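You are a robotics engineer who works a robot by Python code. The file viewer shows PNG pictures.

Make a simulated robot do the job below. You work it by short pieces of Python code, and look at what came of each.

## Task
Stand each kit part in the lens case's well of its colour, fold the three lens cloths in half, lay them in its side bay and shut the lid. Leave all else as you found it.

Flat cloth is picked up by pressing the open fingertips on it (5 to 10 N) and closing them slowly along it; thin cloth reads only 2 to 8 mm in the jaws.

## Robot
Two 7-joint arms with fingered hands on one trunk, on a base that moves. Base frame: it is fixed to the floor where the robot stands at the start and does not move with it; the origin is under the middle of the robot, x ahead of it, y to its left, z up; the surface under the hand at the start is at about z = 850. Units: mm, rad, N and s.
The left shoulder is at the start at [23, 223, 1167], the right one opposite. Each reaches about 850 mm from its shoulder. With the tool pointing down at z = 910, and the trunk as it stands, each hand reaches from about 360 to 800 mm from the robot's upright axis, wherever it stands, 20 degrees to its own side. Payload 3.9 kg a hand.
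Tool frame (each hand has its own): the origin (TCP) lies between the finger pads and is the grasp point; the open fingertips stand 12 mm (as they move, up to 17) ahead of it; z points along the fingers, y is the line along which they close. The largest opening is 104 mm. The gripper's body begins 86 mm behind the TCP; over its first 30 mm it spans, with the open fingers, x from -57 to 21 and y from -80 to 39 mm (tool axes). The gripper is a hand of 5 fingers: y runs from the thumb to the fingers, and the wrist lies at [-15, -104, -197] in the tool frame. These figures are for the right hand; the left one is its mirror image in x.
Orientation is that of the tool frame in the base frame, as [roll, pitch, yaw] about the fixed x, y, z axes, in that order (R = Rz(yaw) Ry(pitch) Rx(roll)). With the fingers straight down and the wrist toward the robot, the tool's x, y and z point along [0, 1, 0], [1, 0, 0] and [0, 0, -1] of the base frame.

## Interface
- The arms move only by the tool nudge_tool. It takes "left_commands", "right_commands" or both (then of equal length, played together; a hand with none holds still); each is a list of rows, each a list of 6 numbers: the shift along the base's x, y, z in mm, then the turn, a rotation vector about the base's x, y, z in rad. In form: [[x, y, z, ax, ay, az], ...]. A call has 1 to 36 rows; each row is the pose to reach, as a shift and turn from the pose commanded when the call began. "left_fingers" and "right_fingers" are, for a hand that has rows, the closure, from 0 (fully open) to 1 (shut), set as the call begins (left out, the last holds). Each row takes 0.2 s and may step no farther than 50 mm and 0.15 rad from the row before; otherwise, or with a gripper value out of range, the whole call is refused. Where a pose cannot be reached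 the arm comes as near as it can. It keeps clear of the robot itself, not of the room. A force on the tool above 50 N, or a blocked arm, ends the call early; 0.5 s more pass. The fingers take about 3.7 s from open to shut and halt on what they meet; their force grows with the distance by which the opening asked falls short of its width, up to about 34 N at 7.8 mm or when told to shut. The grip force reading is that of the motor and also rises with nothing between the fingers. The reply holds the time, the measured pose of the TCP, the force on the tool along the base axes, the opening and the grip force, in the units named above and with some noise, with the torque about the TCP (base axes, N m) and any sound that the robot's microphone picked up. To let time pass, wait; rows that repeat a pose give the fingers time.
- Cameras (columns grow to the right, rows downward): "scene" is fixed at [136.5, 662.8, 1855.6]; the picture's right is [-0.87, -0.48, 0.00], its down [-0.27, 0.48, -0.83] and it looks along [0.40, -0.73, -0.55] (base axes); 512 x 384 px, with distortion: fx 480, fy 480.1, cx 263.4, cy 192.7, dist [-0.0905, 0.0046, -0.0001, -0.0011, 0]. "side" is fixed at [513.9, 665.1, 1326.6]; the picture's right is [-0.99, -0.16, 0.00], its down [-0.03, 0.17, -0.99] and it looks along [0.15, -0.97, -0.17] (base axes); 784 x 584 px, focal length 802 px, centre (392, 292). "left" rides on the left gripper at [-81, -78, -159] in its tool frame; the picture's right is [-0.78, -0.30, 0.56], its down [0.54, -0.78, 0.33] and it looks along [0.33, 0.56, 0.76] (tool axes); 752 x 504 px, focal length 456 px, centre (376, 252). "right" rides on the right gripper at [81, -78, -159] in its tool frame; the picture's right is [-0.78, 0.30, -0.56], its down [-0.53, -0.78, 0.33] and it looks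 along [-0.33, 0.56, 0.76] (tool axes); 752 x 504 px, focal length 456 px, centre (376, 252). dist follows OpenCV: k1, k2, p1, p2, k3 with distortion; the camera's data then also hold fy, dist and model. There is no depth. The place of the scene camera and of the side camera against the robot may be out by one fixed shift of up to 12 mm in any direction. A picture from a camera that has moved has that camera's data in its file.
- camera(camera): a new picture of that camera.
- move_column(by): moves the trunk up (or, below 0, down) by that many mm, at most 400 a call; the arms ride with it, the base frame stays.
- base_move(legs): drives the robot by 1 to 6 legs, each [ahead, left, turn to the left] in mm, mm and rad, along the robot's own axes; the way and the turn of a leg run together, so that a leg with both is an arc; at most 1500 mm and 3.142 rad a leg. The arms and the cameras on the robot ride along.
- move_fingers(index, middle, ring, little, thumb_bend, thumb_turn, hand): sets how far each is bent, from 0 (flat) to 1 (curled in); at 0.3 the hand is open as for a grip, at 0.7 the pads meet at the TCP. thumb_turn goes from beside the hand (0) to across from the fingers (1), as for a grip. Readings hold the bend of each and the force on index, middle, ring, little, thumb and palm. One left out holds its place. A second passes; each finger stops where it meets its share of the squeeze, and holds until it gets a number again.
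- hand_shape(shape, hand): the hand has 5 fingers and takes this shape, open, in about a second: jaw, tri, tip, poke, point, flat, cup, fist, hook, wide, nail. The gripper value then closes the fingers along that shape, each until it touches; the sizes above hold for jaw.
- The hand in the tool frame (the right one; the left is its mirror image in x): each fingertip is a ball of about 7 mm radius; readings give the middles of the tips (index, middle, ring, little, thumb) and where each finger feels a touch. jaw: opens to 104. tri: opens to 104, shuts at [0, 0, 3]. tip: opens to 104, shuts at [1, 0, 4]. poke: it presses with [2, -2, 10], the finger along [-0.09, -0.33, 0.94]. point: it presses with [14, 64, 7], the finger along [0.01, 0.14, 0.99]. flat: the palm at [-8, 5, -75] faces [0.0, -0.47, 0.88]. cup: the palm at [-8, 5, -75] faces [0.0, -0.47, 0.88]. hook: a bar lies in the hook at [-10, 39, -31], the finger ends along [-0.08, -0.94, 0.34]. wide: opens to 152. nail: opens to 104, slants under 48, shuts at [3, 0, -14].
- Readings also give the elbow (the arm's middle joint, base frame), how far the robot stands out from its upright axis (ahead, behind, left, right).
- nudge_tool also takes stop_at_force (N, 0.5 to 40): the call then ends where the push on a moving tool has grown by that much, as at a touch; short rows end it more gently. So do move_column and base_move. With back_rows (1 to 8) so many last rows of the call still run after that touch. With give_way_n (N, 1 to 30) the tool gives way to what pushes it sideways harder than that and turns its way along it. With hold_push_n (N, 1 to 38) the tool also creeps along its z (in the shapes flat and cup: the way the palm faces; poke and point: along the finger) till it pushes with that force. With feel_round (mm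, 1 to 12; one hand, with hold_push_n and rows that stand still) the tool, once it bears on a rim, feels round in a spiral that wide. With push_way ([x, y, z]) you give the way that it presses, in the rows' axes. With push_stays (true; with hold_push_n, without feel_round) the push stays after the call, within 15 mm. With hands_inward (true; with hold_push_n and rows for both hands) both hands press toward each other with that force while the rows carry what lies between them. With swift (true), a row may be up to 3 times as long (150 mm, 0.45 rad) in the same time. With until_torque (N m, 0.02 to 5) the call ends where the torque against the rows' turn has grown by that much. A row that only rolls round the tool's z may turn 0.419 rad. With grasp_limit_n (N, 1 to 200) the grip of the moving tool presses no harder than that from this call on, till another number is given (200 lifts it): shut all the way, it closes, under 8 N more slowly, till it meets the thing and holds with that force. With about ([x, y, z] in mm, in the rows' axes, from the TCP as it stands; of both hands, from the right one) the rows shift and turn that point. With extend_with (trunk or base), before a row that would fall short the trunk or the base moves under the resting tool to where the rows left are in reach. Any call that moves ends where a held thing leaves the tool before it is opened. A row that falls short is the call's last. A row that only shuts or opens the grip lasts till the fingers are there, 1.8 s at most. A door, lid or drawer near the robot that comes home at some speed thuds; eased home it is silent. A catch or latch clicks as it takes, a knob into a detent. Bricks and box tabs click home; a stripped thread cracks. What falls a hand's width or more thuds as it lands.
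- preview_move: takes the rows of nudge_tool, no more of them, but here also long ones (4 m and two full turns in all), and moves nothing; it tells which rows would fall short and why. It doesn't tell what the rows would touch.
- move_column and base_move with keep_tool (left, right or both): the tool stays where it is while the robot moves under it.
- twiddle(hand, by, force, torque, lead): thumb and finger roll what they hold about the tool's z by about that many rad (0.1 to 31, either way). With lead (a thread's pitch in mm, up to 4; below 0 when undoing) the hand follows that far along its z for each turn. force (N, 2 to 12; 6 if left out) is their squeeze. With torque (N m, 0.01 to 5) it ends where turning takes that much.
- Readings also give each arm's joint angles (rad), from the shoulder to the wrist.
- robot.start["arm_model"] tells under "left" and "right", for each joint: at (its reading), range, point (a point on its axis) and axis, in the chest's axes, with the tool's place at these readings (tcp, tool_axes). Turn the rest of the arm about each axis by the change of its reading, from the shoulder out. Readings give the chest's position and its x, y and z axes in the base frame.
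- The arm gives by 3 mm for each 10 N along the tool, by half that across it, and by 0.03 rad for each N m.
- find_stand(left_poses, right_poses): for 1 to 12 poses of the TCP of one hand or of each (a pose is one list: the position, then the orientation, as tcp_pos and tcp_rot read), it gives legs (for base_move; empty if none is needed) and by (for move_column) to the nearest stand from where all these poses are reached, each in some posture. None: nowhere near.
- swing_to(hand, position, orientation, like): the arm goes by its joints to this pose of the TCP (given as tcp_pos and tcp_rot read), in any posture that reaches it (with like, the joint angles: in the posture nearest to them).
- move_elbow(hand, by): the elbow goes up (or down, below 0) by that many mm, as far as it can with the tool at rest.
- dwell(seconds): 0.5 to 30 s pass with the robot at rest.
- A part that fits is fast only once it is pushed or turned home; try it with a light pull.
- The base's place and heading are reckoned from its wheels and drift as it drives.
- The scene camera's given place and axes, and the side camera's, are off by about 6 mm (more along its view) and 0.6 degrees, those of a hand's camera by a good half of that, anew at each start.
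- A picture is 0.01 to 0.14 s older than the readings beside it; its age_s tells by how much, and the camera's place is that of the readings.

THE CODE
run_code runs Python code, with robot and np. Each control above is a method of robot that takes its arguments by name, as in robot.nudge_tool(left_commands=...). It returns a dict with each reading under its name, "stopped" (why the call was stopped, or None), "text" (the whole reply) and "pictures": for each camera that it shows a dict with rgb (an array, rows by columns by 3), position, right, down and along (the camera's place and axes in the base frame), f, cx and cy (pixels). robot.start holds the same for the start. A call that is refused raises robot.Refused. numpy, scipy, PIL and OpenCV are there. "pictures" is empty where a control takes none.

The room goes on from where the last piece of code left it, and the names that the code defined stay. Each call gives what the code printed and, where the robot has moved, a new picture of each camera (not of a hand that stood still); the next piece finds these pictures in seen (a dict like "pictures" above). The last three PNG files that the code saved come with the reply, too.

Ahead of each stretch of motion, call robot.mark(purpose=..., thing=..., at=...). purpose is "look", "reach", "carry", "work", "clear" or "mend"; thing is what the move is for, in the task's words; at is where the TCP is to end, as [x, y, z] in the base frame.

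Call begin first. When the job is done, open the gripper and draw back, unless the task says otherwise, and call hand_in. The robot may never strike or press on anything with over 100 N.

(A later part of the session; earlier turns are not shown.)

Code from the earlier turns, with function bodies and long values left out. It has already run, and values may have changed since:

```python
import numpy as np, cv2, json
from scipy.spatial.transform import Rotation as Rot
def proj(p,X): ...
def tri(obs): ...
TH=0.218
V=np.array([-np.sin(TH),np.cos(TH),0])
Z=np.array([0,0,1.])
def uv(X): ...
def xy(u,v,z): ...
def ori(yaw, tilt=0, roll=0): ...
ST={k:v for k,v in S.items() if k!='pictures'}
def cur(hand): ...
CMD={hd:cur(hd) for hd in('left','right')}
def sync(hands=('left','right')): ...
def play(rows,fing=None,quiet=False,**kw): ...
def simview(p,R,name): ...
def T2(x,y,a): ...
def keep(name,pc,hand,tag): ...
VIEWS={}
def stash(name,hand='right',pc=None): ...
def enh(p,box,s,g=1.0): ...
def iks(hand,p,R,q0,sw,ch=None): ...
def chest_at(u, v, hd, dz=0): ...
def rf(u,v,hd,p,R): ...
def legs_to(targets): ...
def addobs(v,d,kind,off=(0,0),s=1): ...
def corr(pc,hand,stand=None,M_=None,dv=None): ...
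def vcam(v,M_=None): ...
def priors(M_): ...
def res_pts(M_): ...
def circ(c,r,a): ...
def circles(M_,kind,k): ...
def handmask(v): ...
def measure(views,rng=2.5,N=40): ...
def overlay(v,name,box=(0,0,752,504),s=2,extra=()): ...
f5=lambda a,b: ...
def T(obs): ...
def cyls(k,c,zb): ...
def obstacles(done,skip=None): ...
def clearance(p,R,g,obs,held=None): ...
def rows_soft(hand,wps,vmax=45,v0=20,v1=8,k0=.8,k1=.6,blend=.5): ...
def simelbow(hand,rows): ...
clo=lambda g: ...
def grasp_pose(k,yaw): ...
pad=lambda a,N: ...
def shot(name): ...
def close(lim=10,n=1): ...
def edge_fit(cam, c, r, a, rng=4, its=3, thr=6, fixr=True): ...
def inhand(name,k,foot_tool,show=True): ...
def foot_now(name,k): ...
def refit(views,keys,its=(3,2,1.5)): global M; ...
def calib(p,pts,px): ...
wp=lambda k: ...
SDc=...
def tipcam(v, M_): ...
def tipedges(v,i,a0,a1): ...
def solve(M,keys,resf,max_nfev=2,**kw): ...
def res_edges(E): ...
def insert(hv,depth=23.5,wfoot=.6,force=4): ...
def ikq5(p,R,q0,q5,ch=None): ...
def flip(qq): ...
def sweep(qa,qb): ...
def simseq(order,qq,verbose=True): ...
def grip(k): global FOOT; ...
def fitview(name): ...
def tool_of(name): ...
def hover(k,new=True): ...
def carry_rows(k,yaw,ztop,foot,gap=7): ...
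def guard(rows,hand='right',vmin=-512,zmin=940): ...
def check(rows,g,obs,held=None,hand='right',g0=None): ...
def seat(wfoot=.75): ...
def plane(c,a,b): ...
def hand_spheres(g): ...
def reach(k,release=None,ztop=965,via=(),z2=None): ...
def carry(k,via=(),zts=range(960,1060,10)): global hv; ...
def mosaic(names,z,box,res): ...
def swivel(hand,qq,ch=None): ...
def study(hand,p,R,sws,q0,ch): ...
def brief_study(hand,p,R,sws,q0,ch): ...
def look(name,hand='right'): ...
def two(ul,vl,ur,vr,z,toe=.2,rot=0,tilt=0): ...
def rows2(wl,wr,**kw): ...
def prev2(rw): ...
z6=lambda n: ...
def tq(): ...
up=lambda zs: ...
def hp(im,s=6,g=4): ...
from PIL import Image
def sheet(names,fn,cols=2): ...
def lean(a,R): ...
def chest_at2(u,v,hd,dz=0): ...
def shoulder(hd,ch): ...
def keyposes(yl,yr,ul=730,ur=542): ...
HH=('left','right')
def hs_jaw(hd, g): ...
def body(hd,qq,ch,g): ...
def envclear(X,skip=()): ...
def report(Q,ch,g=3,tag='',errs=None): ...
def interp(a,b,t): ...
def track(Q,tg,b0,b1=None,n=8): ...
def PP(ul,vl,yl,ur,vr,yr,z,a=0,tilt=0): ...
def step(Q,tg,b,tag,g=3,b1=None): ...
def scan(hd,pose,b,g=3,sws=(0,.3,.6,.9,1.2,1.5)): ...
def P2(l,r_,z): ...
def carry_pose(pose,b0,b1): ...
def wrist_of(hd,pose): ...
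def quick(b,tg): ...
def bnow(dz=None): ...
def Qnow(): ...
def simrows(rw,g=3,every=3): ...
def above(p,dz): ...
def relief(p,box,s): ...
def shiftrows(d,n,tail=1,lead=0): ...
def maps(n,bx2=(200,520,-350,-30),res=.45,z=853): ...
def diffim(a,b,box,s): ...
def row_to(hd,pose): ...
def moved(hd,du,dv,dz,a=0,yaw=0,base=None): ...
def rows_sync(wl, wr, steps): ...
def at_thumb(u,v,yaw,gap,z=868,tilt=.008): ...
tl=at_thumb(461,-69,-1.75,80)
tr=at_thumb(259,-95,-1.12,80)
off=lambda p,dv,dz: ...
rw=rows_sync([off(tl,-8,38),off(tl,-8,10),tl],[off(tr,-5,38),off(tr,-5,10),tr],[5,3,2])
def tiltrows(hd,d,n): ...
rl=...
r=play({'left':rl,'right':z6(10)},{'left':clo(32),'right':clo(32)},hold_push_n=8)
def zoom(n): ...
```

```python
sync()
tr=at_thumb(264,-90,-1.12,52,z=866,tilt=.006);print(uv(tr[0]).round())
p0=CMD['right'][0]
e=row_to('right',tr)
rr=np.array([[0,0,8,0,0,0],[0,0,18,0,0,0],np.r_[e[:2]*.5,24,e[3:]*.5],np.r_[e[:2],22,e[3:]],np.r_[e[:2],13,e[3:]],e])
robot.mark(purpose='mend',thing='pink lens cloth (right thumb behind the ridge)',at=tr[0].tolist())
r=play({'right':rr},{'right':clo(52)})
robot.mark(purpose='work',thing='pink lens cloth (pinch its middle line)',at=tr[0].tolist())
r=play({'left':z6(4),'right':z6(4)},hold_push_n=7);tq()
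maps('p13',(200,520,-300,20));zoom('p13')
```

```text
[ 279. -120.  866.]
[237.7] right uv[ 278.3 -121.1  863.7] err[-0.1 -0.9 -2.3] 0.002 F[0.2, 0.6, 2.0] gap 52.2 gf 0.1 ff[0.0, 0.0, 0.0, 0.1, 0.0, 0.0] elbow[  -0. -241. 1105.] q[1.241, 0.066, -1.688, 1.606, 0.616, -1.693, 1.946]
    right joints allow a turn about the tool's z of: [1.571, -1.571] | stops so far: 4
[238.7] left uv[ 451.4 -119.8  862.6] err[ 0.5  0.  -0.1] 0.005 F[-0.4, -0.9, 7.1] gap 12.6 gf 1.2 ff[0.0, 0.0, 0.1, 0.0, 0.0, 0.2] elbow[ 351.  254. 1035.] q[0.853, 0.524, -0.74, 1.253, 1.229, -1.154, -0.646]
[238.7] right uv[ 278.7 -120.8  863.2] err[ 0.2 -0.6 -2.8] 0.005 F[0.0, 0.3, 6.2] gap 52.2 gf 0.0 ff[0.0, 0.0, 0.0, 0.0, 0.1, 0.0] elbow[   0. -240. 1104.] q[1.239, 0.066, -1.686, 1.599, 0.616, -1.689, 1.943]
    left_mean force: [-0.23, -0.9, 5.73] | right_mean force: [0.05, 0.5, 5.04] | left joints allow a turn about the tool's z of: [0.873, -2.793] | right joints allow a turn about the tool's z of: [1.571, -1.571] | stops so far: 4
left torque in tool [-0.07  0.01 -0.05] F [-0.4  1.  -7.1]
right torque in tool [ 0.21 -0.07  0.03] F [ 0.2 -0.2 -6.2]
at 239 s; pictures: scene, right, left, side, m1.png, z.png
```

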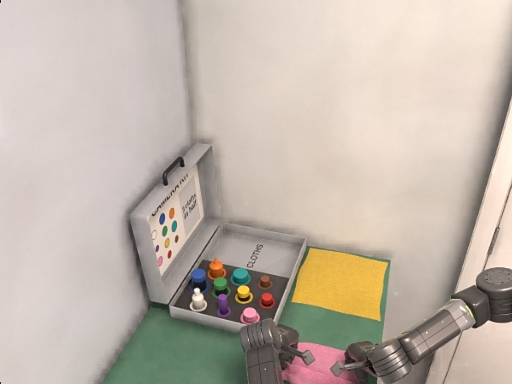

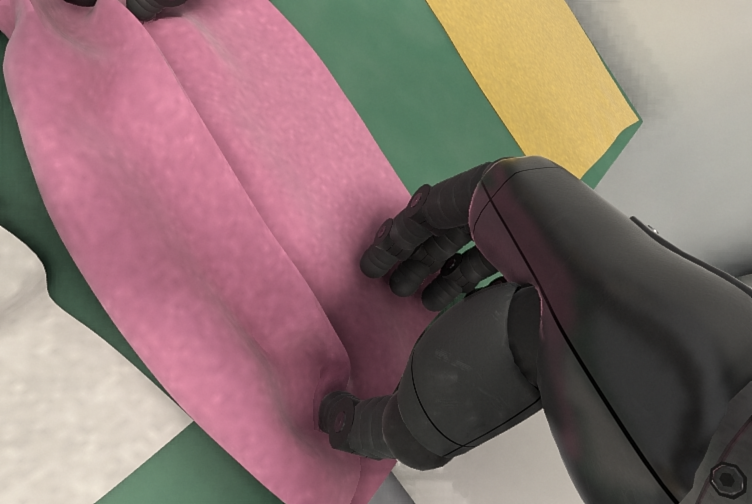

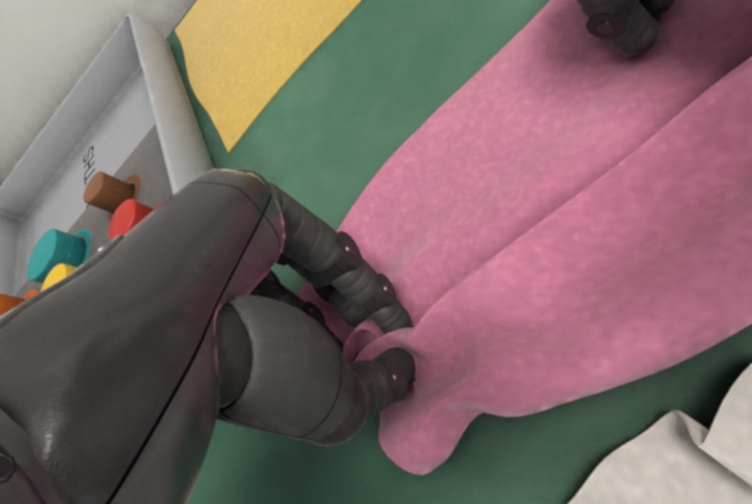

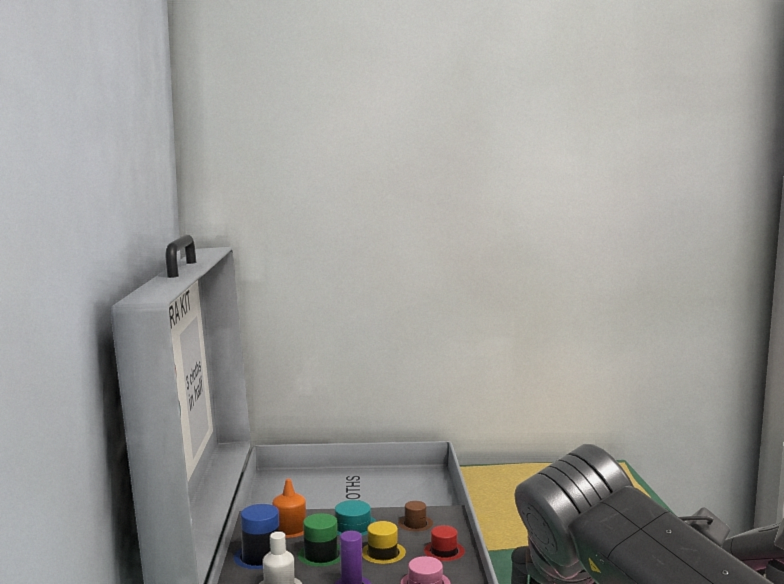

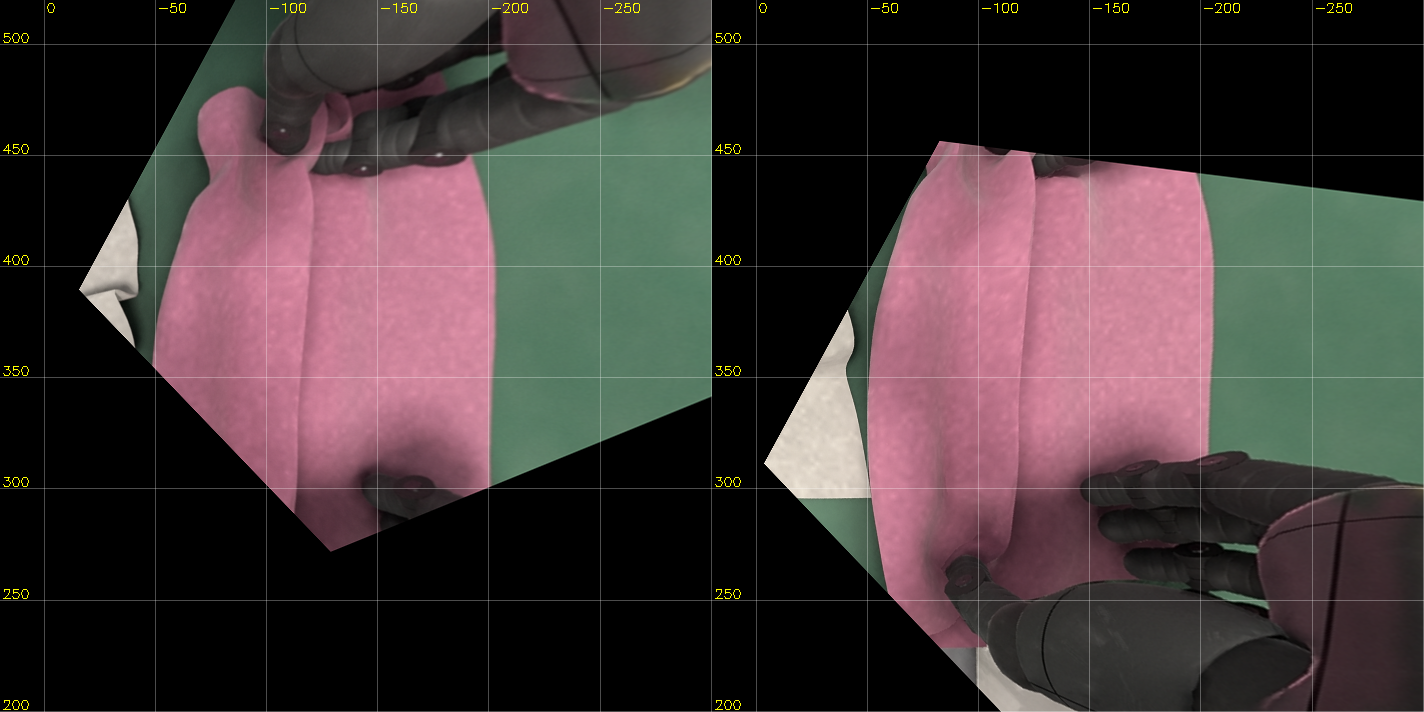

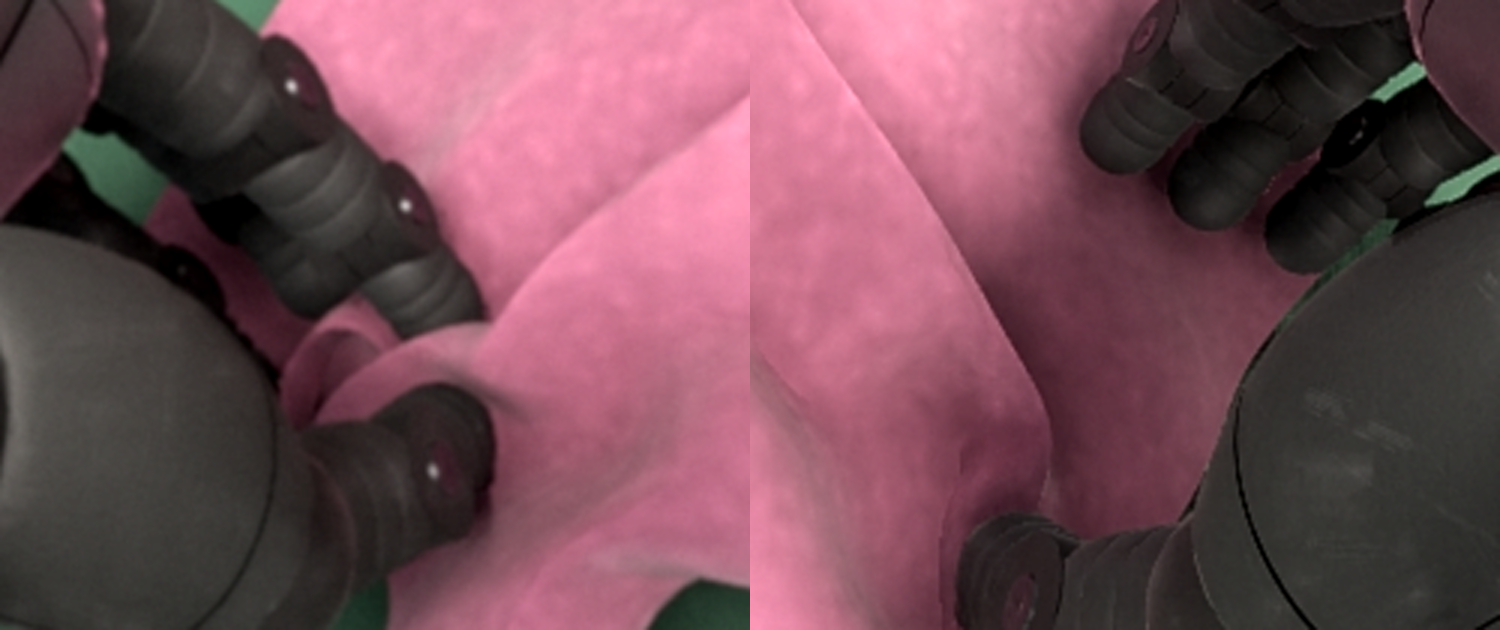

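```python
sync()
rr=shiftrows(-CMD['right'][1][:,1]*11*np.array([1,1,0]),7,tail=3);rr[:,3:]=tiltrows('right',-.012,1)[0,3:]
r=play({'left':z6(10),'right':rr},{'left':1,'right':1},hold_push_n=6);tq()
print(ST['left_fingertips'],ST['right_fingertips'])
maps('p14',(200,520,-300,20));zoom('p14')
```

```text
[241.2] left uv[ 450.2 -119.4  862.3] err[-1.2  0.1 -0.3] 0.002 F[-2.3, -0.5, 6.3] gap 3.0 gf 33.6 ff[0.0, 0.0, 0.0, 0.0, 0.0, 0.0] elbow[ 351.  254. 1034.] q[0.852, 0.524, -0.74, 1.255, 1.229, -1.155, -0.642]
[241.2] right uv[ 274.1 -111.1  864. ] err[ 0.2 -0.1  0.8] 0.007 F[1.1, 0.4, 5.5] gap 0.0 gf 33.7 ff[0.1, 0.0, 0.1, 0.0, 0.0, 0.0] elbow[   2. -238. 1102.] q[1.23, 0.059, -1.682, 1.621, 0.614, -1.712, 1.958]
    left_mean force: [-2.74, 0.08, 6.78] | right_mean force: [2.08, 0.26, 5.59] | left joints allow a turn about the tool's z of: [0.873, -2.793] | right joints allow a turn about the tool's z of: [1.571, -1.571] | stops so far: 4
left torque in tool [-0.11  0.02 -0.06] F [-2.3  0.5 -6.3]
right torque in tool [-0.05 -0.09  0.02] F [ 1.1  0.3 -5.5]
[[-7.2, 2.3, 3.3], [10.9, 16.9, 3.7], [29.4, 8.1, 2.0], [42.3, 6.4, -11.6], [6.7, 2.2, -2.3]] [[5.9, -1.8, 2.9], [-10.4, 8.5, 3.6], [-27.5, 0.1, -0.4], [-42.8, 2.1, -11.7], [-3.6, -2.3, -1.0]]
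at 241 s; pictures: scene, right, left, side, m1.png, z.png
```

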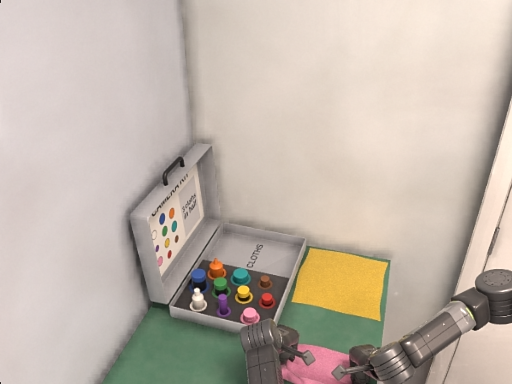

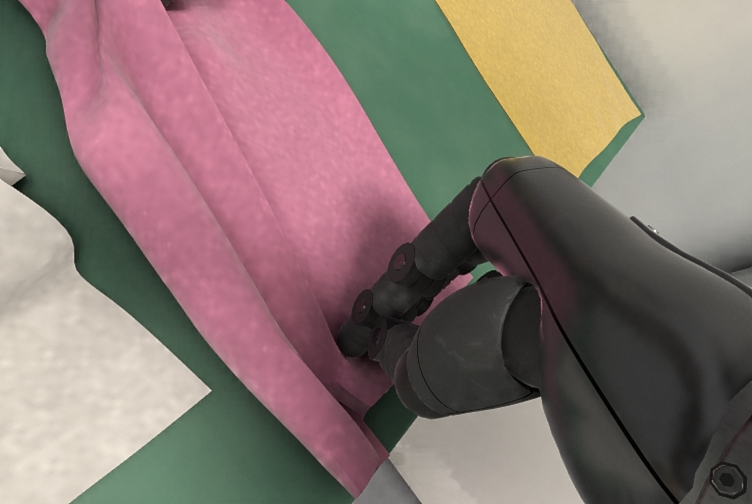

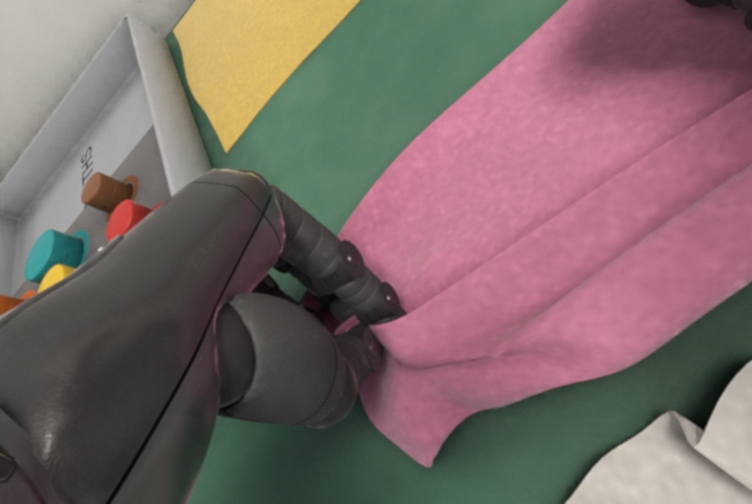

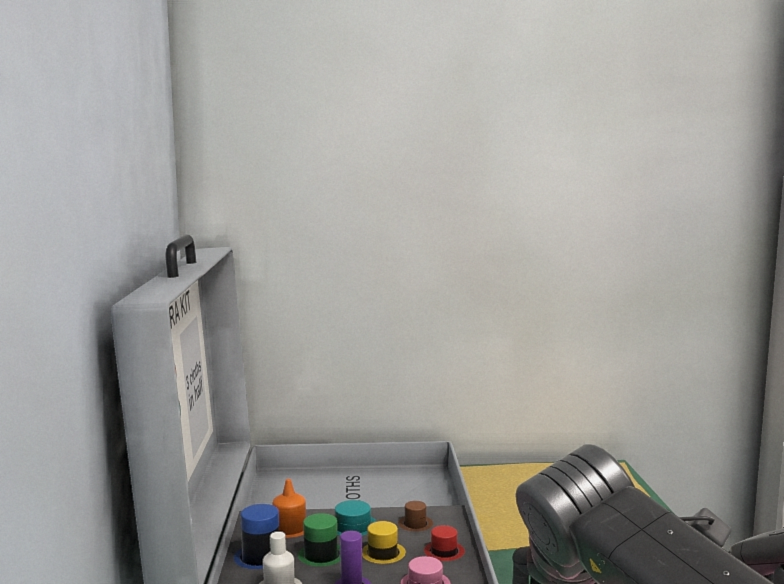

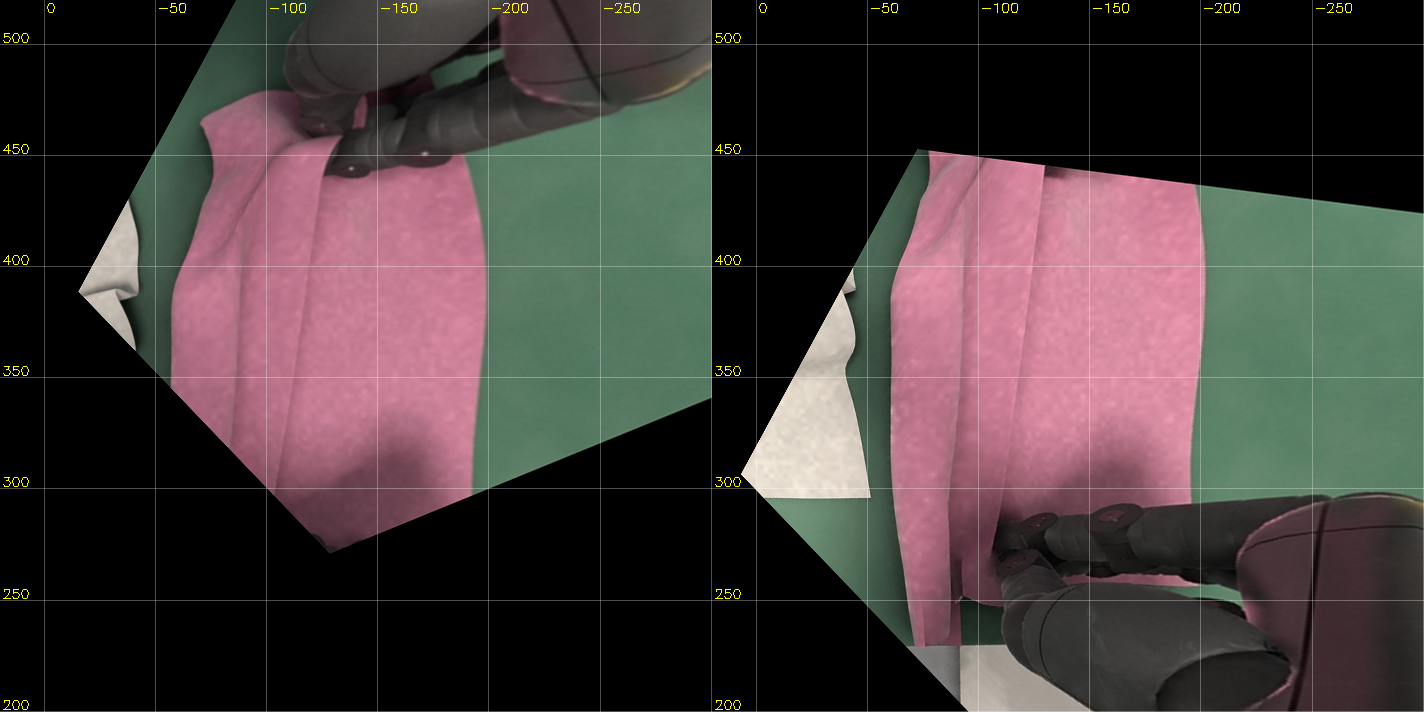

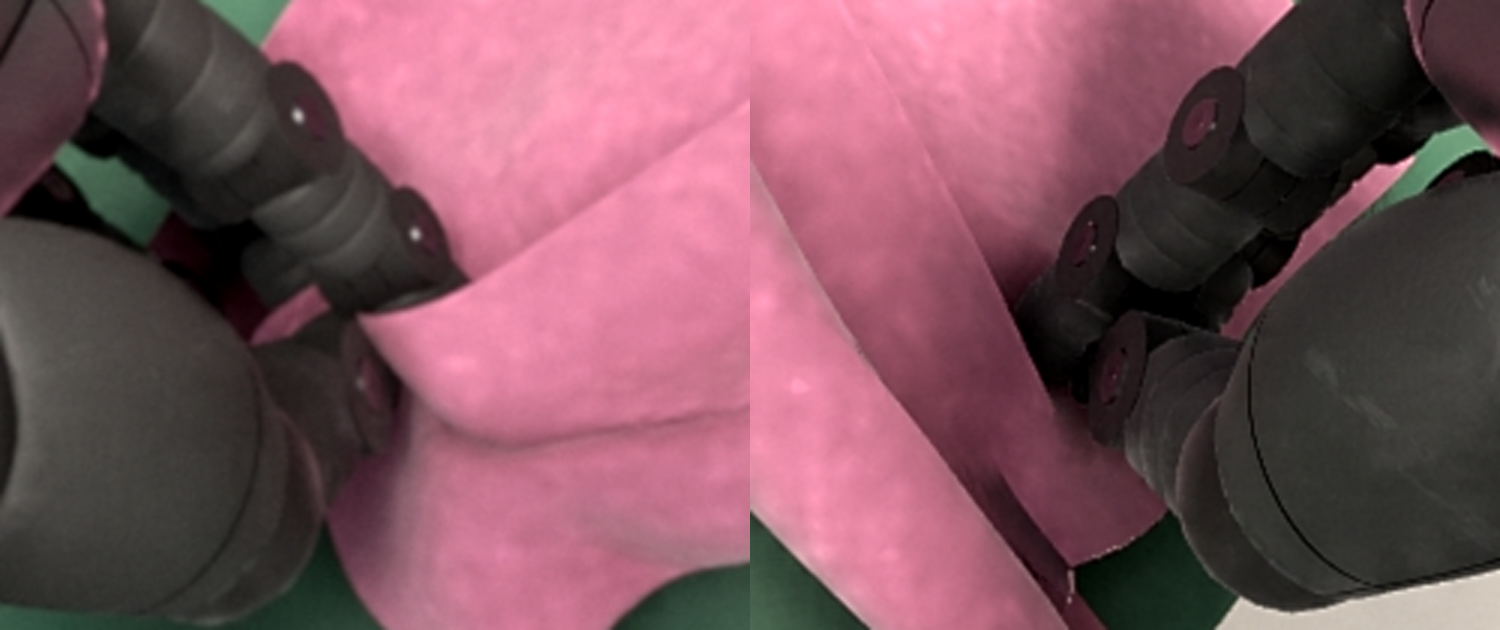

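```python
sync()
robot.mark(purpose='mend',thing='pink lens cloth (raise the ridge for the right hand)',at=(CMD['left'][0]+xy(-6,-20,65)).tolist())
rw=rows_sync([moved('left',0,-2,15),moved('left',-4,-20,65)],[moved('right',0,0,15),moved('right',-3,-8,35)],[2,5]);simrows(rw,30,9)
r=play(rw,{'right':clo(50)})
maps('p15',(200,520,-300,20));zoom('p15')
```

```text
left max step 14.0 0.0
right max step 9.0 0.0
row7 self 19 (36,36)
      l [ 0.97  0.5  -0.74  1.29  1.22 -1.26 -0.54] sw0.87 el [ 364.  235. 1059.] hand 39near#8 arm 133table#4 err 0
      r [ 1.28  0.09 -1.63  1.68  0.66 -1.76  1.93] sw1.41 el [  -1. -248. 1119.] hand 204near#2 arm 177cab#4 err 0
every row is in reach
left fingertips at the last pose, as now bent (base frame): [[460.0, -43.0, 921.0], [478.0, -57.0, 920.0], [496.0, -47.0, 922.0], [509.0, -45.0, 936.0], [474.0, -43.0, 926.0]]
right fingertips at the last pose, as now bent (base frame): [[291.0, -51.0, 895.0], [286.0, -72.0, 892.0], [268.0, -77.0, 896.0], [258.0, -87.0, 908.0], [290.0, -63.0, 898.0]]
[244.5] left uv[ 446.9 -140.7  923.6] err[ 1.  -1.1 -3.7] 0.005 F[-0.7, 0.2, -0.5] gap 3.0 gf 34.1 ff[0.0, 0.0, 0.1, 0.0, 0.0, 0.1] elbow[ 362.  233. 1058.] q[0.962, 0.497, -0.738, 1.288, 1.216, -1.262, -0.546]
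[244.5] right uv[ 270.2 -120.   895.4] err[-0.6 -1.  -3.6] 0.004 F[0.4, 0.6, -0.4] gap 49.5 gf 0.1 ff[0.0, 0.0, 0.0, 0.1, 0.1, 0.1] elbow[  -3. -249. 1115.] q[1.272, 0.093, -1.63, 1.688, 0.654, -1.765, 1.93]
    left joints allow a turn about the tool's z of: [0.873, -2.269] | right joints allow a turn about the tool's z of: [1.396, -4.363] | stops so far: 4
at 244 s; pictures: scene, right, left, side, m1.png, z.png
```

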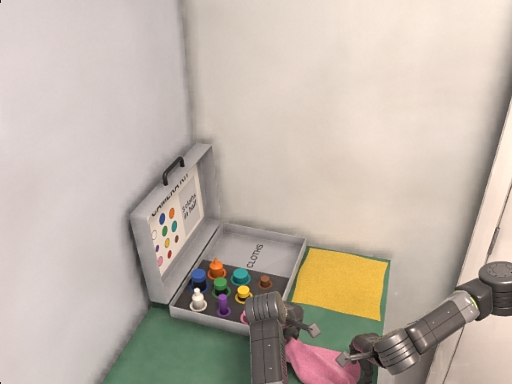

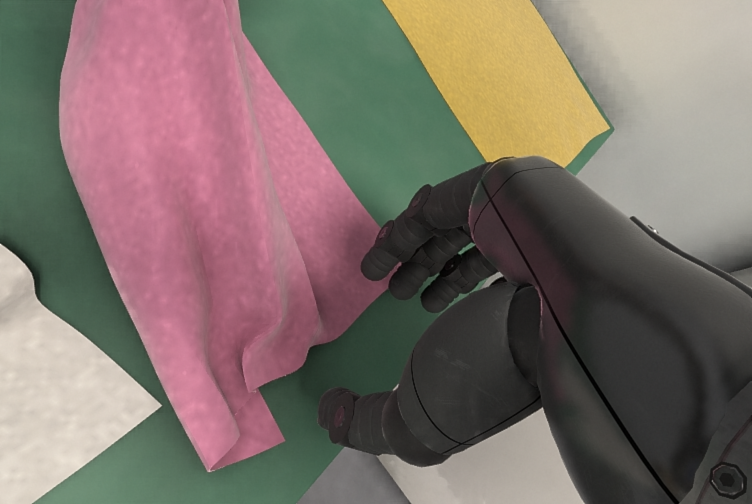

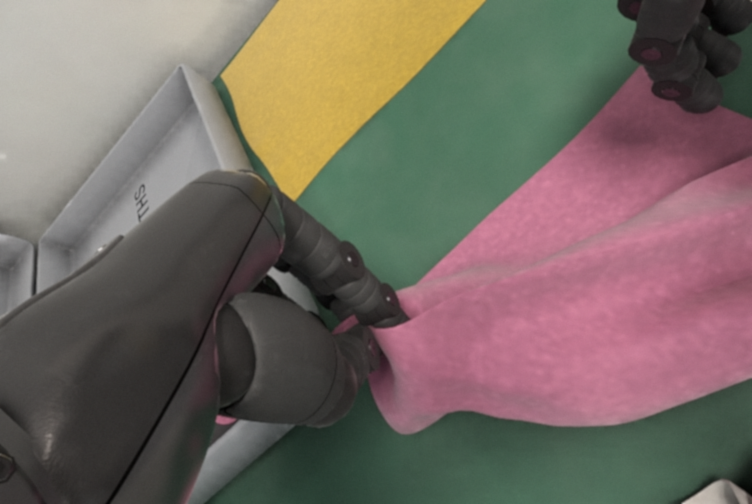

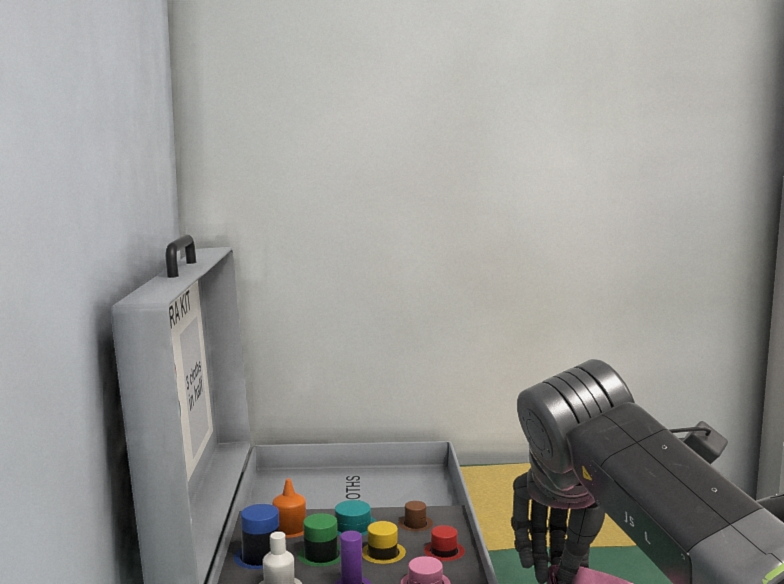

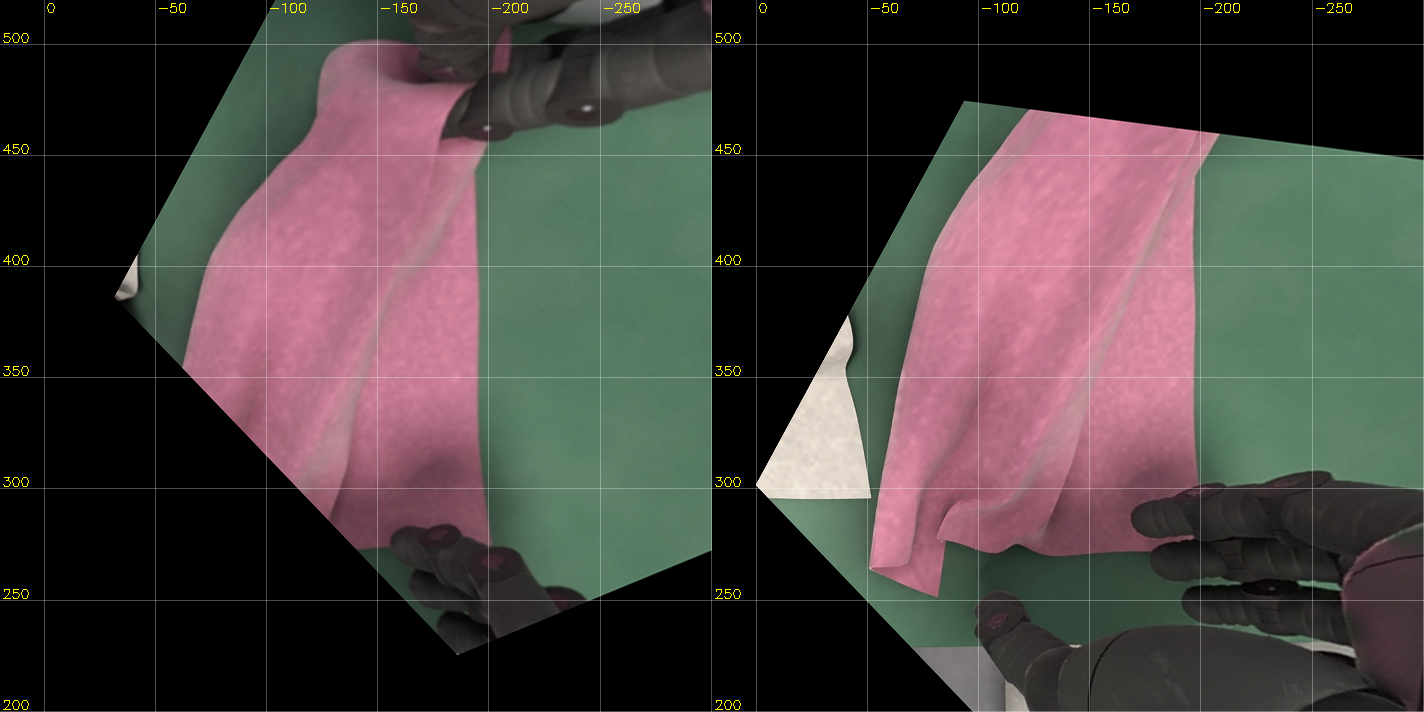

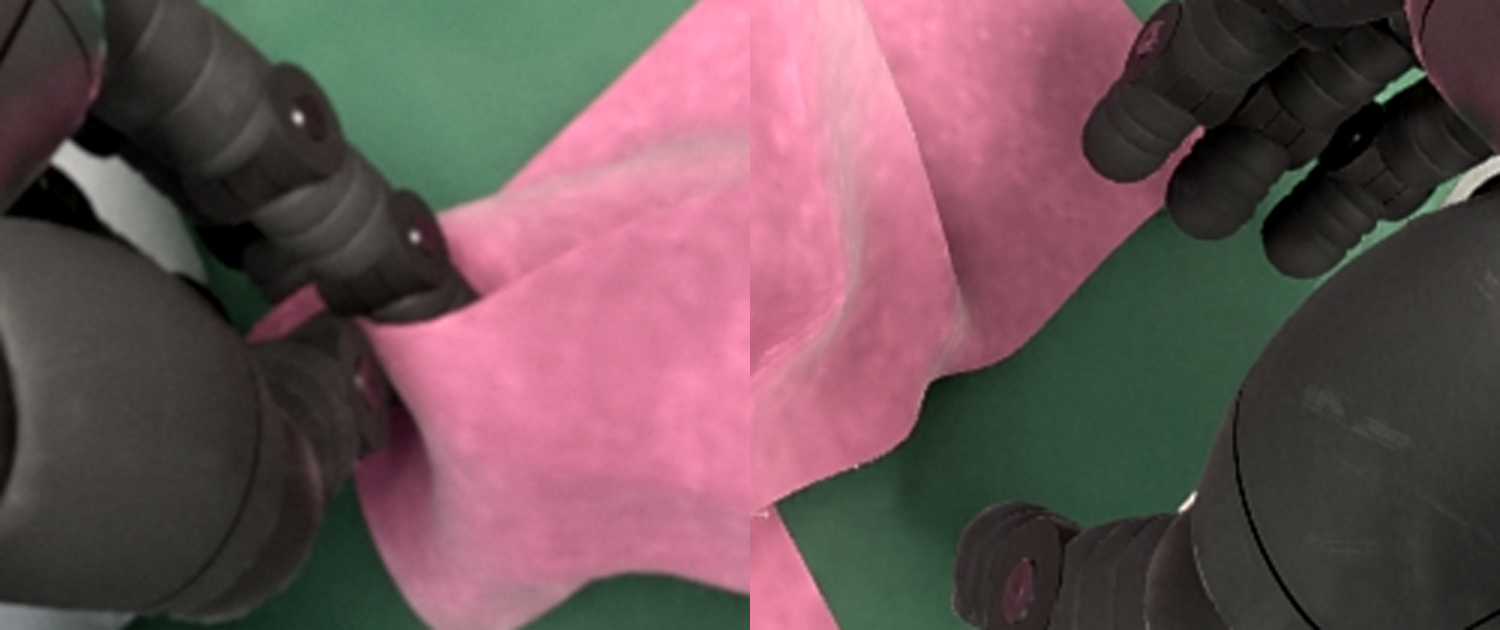

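```python
sync()
def fwd(a,R): return Rot.from_rotvec(-V*a).as_matrix()@R
wl=[(xy(440,-140,1050),fwd(.2,ori(TH-1.65))),(xy(445,-140,1175),fwd(.6,ori(TH-1.57)))]
wr=[(xy(275,-140,945),fwd(.55,ori(TH-1.35))),(xy(310,-145,980),fwd(1.1,ori(TH-1.57)))]
rw=rows_sync(wl,wr,[6,7]);simrows(rw,50,3)
```

```text
left max step 28.0 0.078
right max step 12.0 0.131
row1 self 21 (36,36)
      l [ 0.97  0.5  -0.74  1.3   1.21 -1.27 -0.53] sw0.87 el [ 365.  233. 1059.] hand 41near#8 arm 133table#4 err 0
      r [ 1.27  0.11 -1.63  1.71  0.64 -1.76  1.96] sw1.40 el [  -4. -252. 1115.] hand 202near#1 arm 173cab#4 err 0
row4 self 38 (36,36)
      l [ 1.06  0.53 -0.75  1.47  1.11 -1.36 -0.33] sw0.88 el [ 378.  234. 1083.] hand 104near#8 arm 157table#4 err 0
      r [ 1.23  0.21 -1.61  1.89  0.43 -1.76  2.22] sw1.37 el [ -33. -272. 1106.] hand 210near#0 arm 153cab#4 err 0
row7 self 65 (36,36)
      l [ 1.18  0.53 -0.77  1.59  1.01 -1.47 -0.21] sw0.90 el [ 388.  224. 1115.] hand 173near#4 arm 189table#4 err 0
      r [ 1.17  0.27 -1.61  1.99  0.19 -1.75  2.47] sw1.33 el [ -54. -279. 1089.] hand 212near#0 arm 146cab#4 err 0
row10 self 85 (36,36)
      l [ 1.31  0.52 -0.81  1.68  0.88 -1.56 -0.15] sw0.95 el [ 394.  212. 1150.] hand 237near#0 arm 224table#4 err 0
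      r [ 1.1   0.29 -1.6   1.99 -0.04 -1.67  2.7 ] sw1.28 el [ -67. -276. 1068.] hand 204near#0 arm 149cab#4 err 0
row13 self 96 (36,36)
      l [ 1.38  0.5  -0.85  1.72  0.8  -1.6  -0.15] sw0.99 el [ 396.  205. 1169.] hand 270near#0 arm 243table#4 err 0
      r [ 1.06  0.29 -1.6   1.96 -0.16 -1.63  2.83] sw1.25 el [ -70. -271. 1057.] hand 198near#0 arm 154cab#4 err 0
every row is in reach
left fingertips at the last pose, as now bent (base frame): [[462.0, -42.0, 1169.0], [480.0, -54.0, 1178.0], [489.0, -39.0, 1190.0], [493.0, -40.0, 1209.0], [470.0, -42.0, 1181.0]]
right fingertips at the last pose, as now bent (base frame): [[347.0, -105.0, 984.0], [340.0, -106.0, 969.0], [329.0, -110.0, 955.0], [312.0, -115.0, 948.0], [330.0, -42.0, 979.0]]
at 244 s; pictures: scene, side
```

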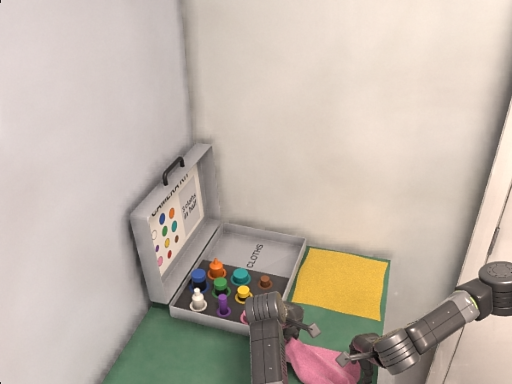

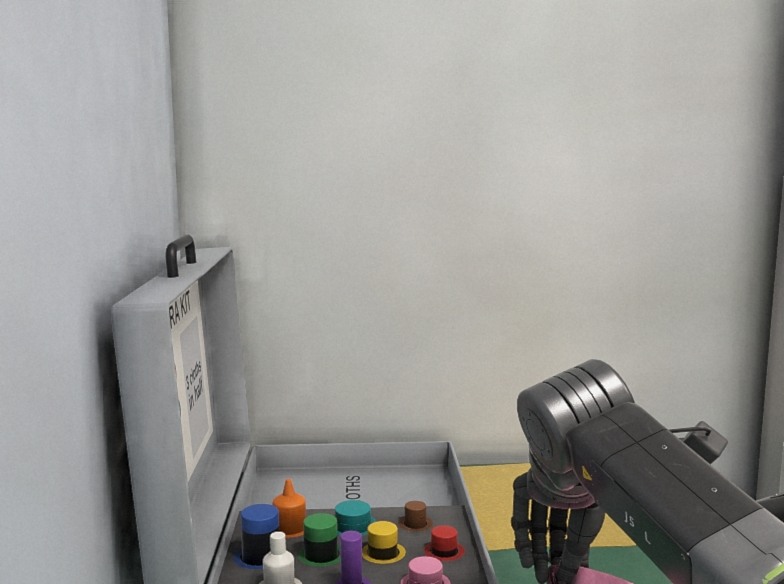

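```python
wr=[(xy(272,-140,945),fwd(.5,ori(TH-1.2))),(xy(305,-145,985),fwd(1.0,ori(TH-1.3)))]
rw=rows_sync(wl,wr,[6,7])
robot.mark(purpose='mend',thing='pink lens cloth (hang it to drop the tucked part)',at=wl[-1][0].tolist())
r=play(rw)
look('p16','right');look('p16l','left')
sd=robot.camera(camera='side')['pictures']['side'];sc=robot.camera(camera='scene')['pictures']['scene']
Image.fromarray(np.hstack([enh(sd,(484,244,784,584),2.4)[:816],enh(sc,(250,214,400,384),4.8)[:816]])).save('s.png')
```

```text
left max step 28.0 0.078
right max step 12.0 0.111
[247.5] left uv[ 445.2 -139.4 1174.9] err[ 0.1  0.6 -0.1] 0.004 F[-0.7, 0.0, -0.7] gap 3.0 gf 33.7 ff[0.0, 0.1, 0.0, 0.1, 0.0, 0.0] elbow[ 394.  206. 1169.] q[1.374, 0.508, -0.84, 1.719, 0.805, -1.602, -0.148]
[247.5] right uv[ 304.7 -145.7  985.8] err[-0.1 -0.8  0.8] 0.004 F[-0.9, -1.0, 0.0] gap 49.5 gf 0.1 ff[0.0, 0.0, 0.0, 0.0, 0.0, 0.0] elbow[ -74. -286. 1079.] q[1.14, 0.325, -1.674, 2.005, -0.182, -1.599, 2.632]
    left joints allow a turn about the tool's z of: [2.618, -1.222] | right joints allow a turn about the tool's z of: [1.571, -3.665] | stops so far: 4
at 248 s; pictures: scene, right, left, side, s.png
```

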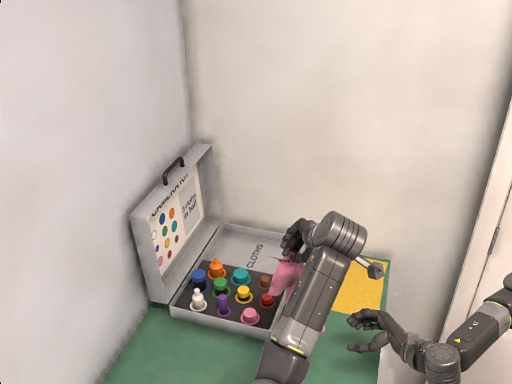

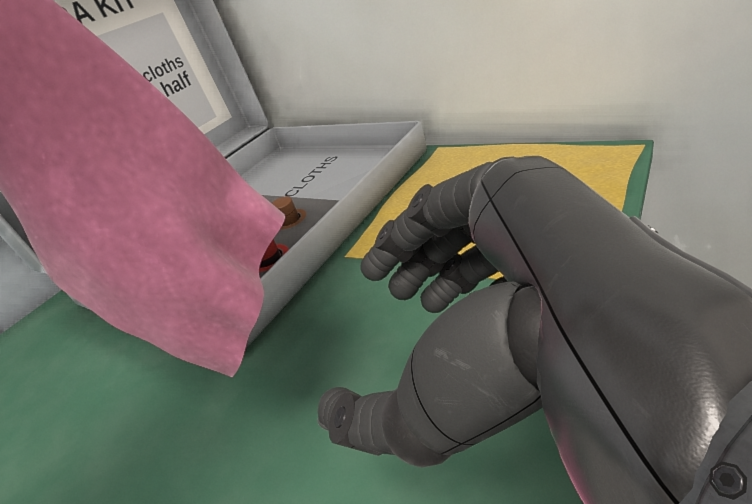

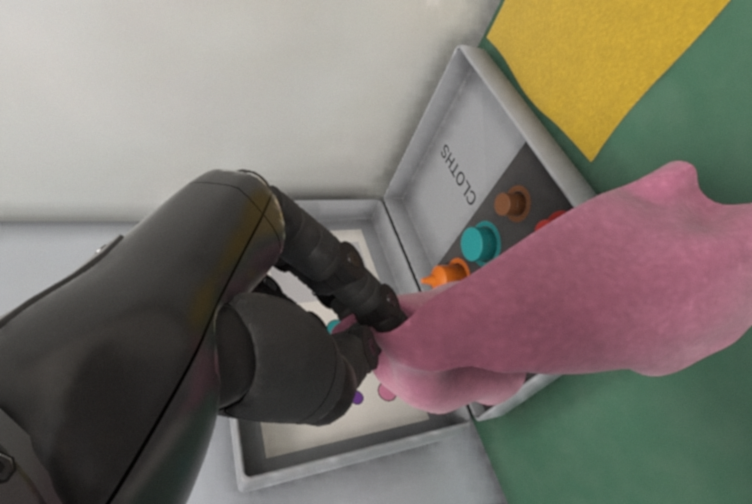

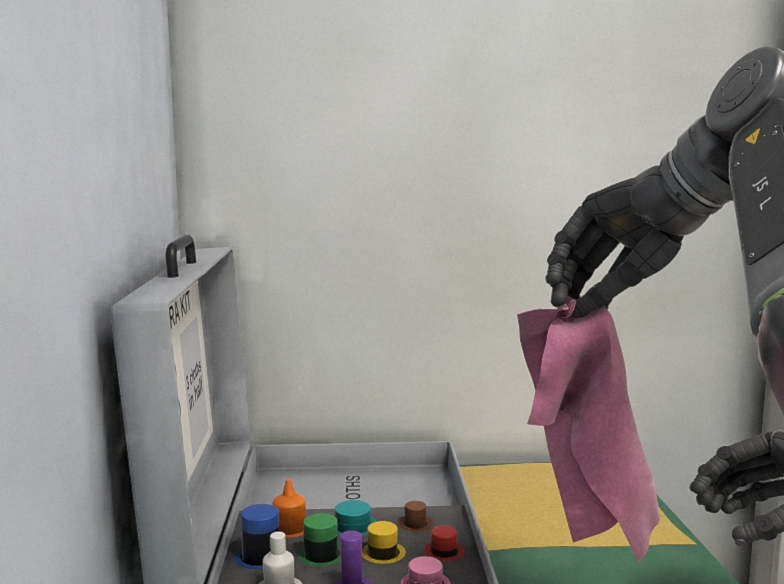

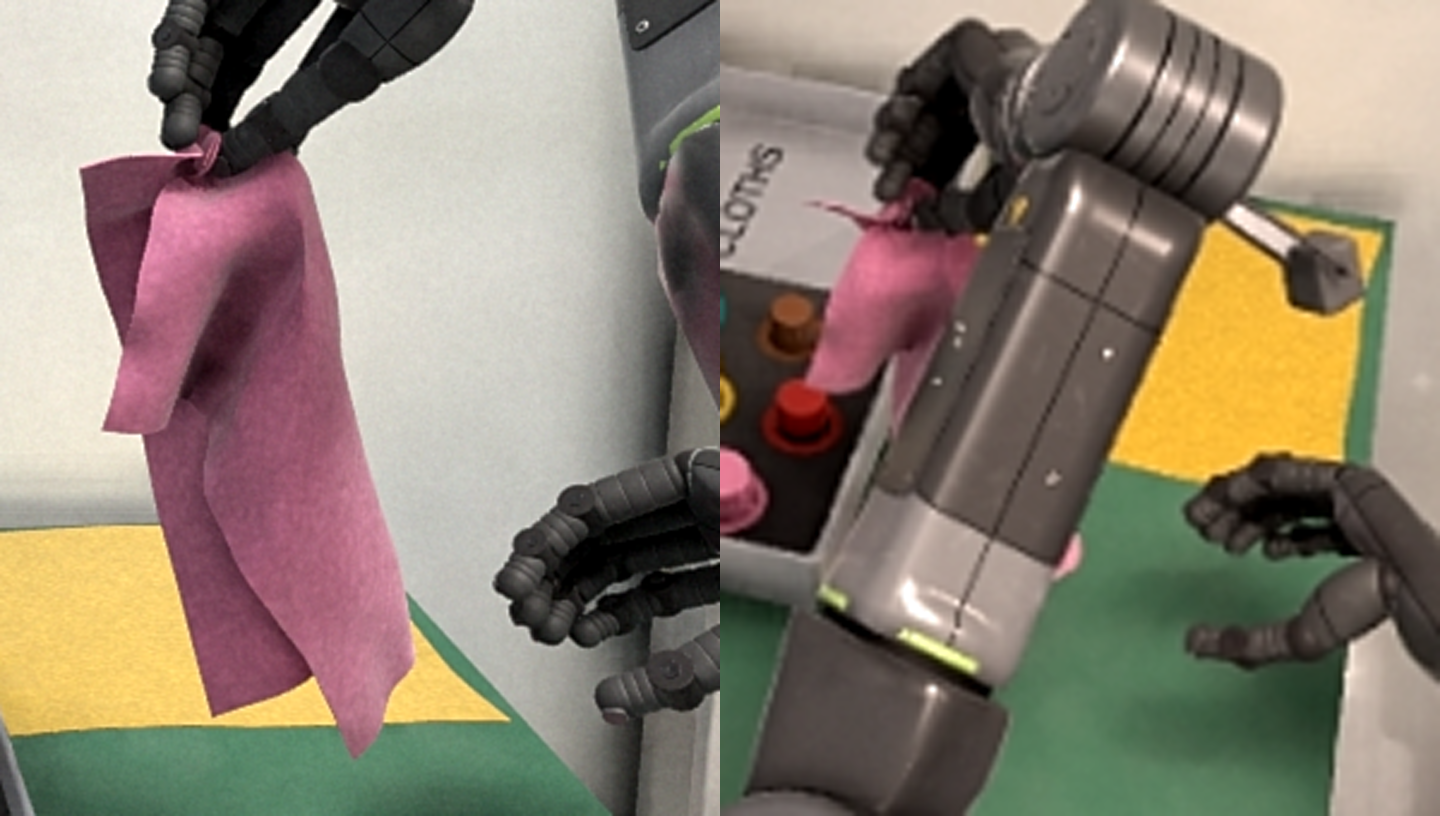

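```python
cr,cl=vcam('p16'),vcam('p16l')
SD=dict(SDc);SD['rgb']=sd['rgb']
for hd in HH:
    p,R=cur(hd);ft=p+np.array(ST[hd+'_fingertips'])@R.T;print(hd,proj(SDc,ft).round())
def sp(x,y): return (SDc,484+x/2.4,244+y/2.4)
A_=tri([(cr,234,376),sp(358,757)]);print('thumb-side near corner',uv(A_[0]).round(),A_[1])
B_=tri([(cr,284,215),sp(413,660),(cl,692,166)]);print('ridge end',uv(B_[0]).round(),B_[1],np.linalg.norm(A_[0]-B_[0]))
print(T([(cr,284,215),(cl,692,166)]))
Image.fromarray(enh(cr,(0,0,400,420),2.4)).save('a.png');Image.fromarray(enh(cl,(330,120,752,440),2.6)).save('b.png')
Image.fromarray(enh(sd,(500,280,720,584),4)).save('c.png')
```

```text
left [[575. 315.]
 [554. 303.]
 [545. 292.]
 [538. 271.]
 [565. 303.]]
right [[693. 479.]
 [699. 490.]
 [709. 498.]
 [724. 500.]
 [736. 527.]]
thumb-side near corner [ 392. -124.  948.] [2.1, 2.1]
ridge end [ 370. -176.  994.] [23.5, 35.4, 13.5] 72.29623237255245
(array([ 371.6, -179.8, 1016.5]), [3.7, 3.7])
at 248 s; pictures: a.png, b.png, c.png
```

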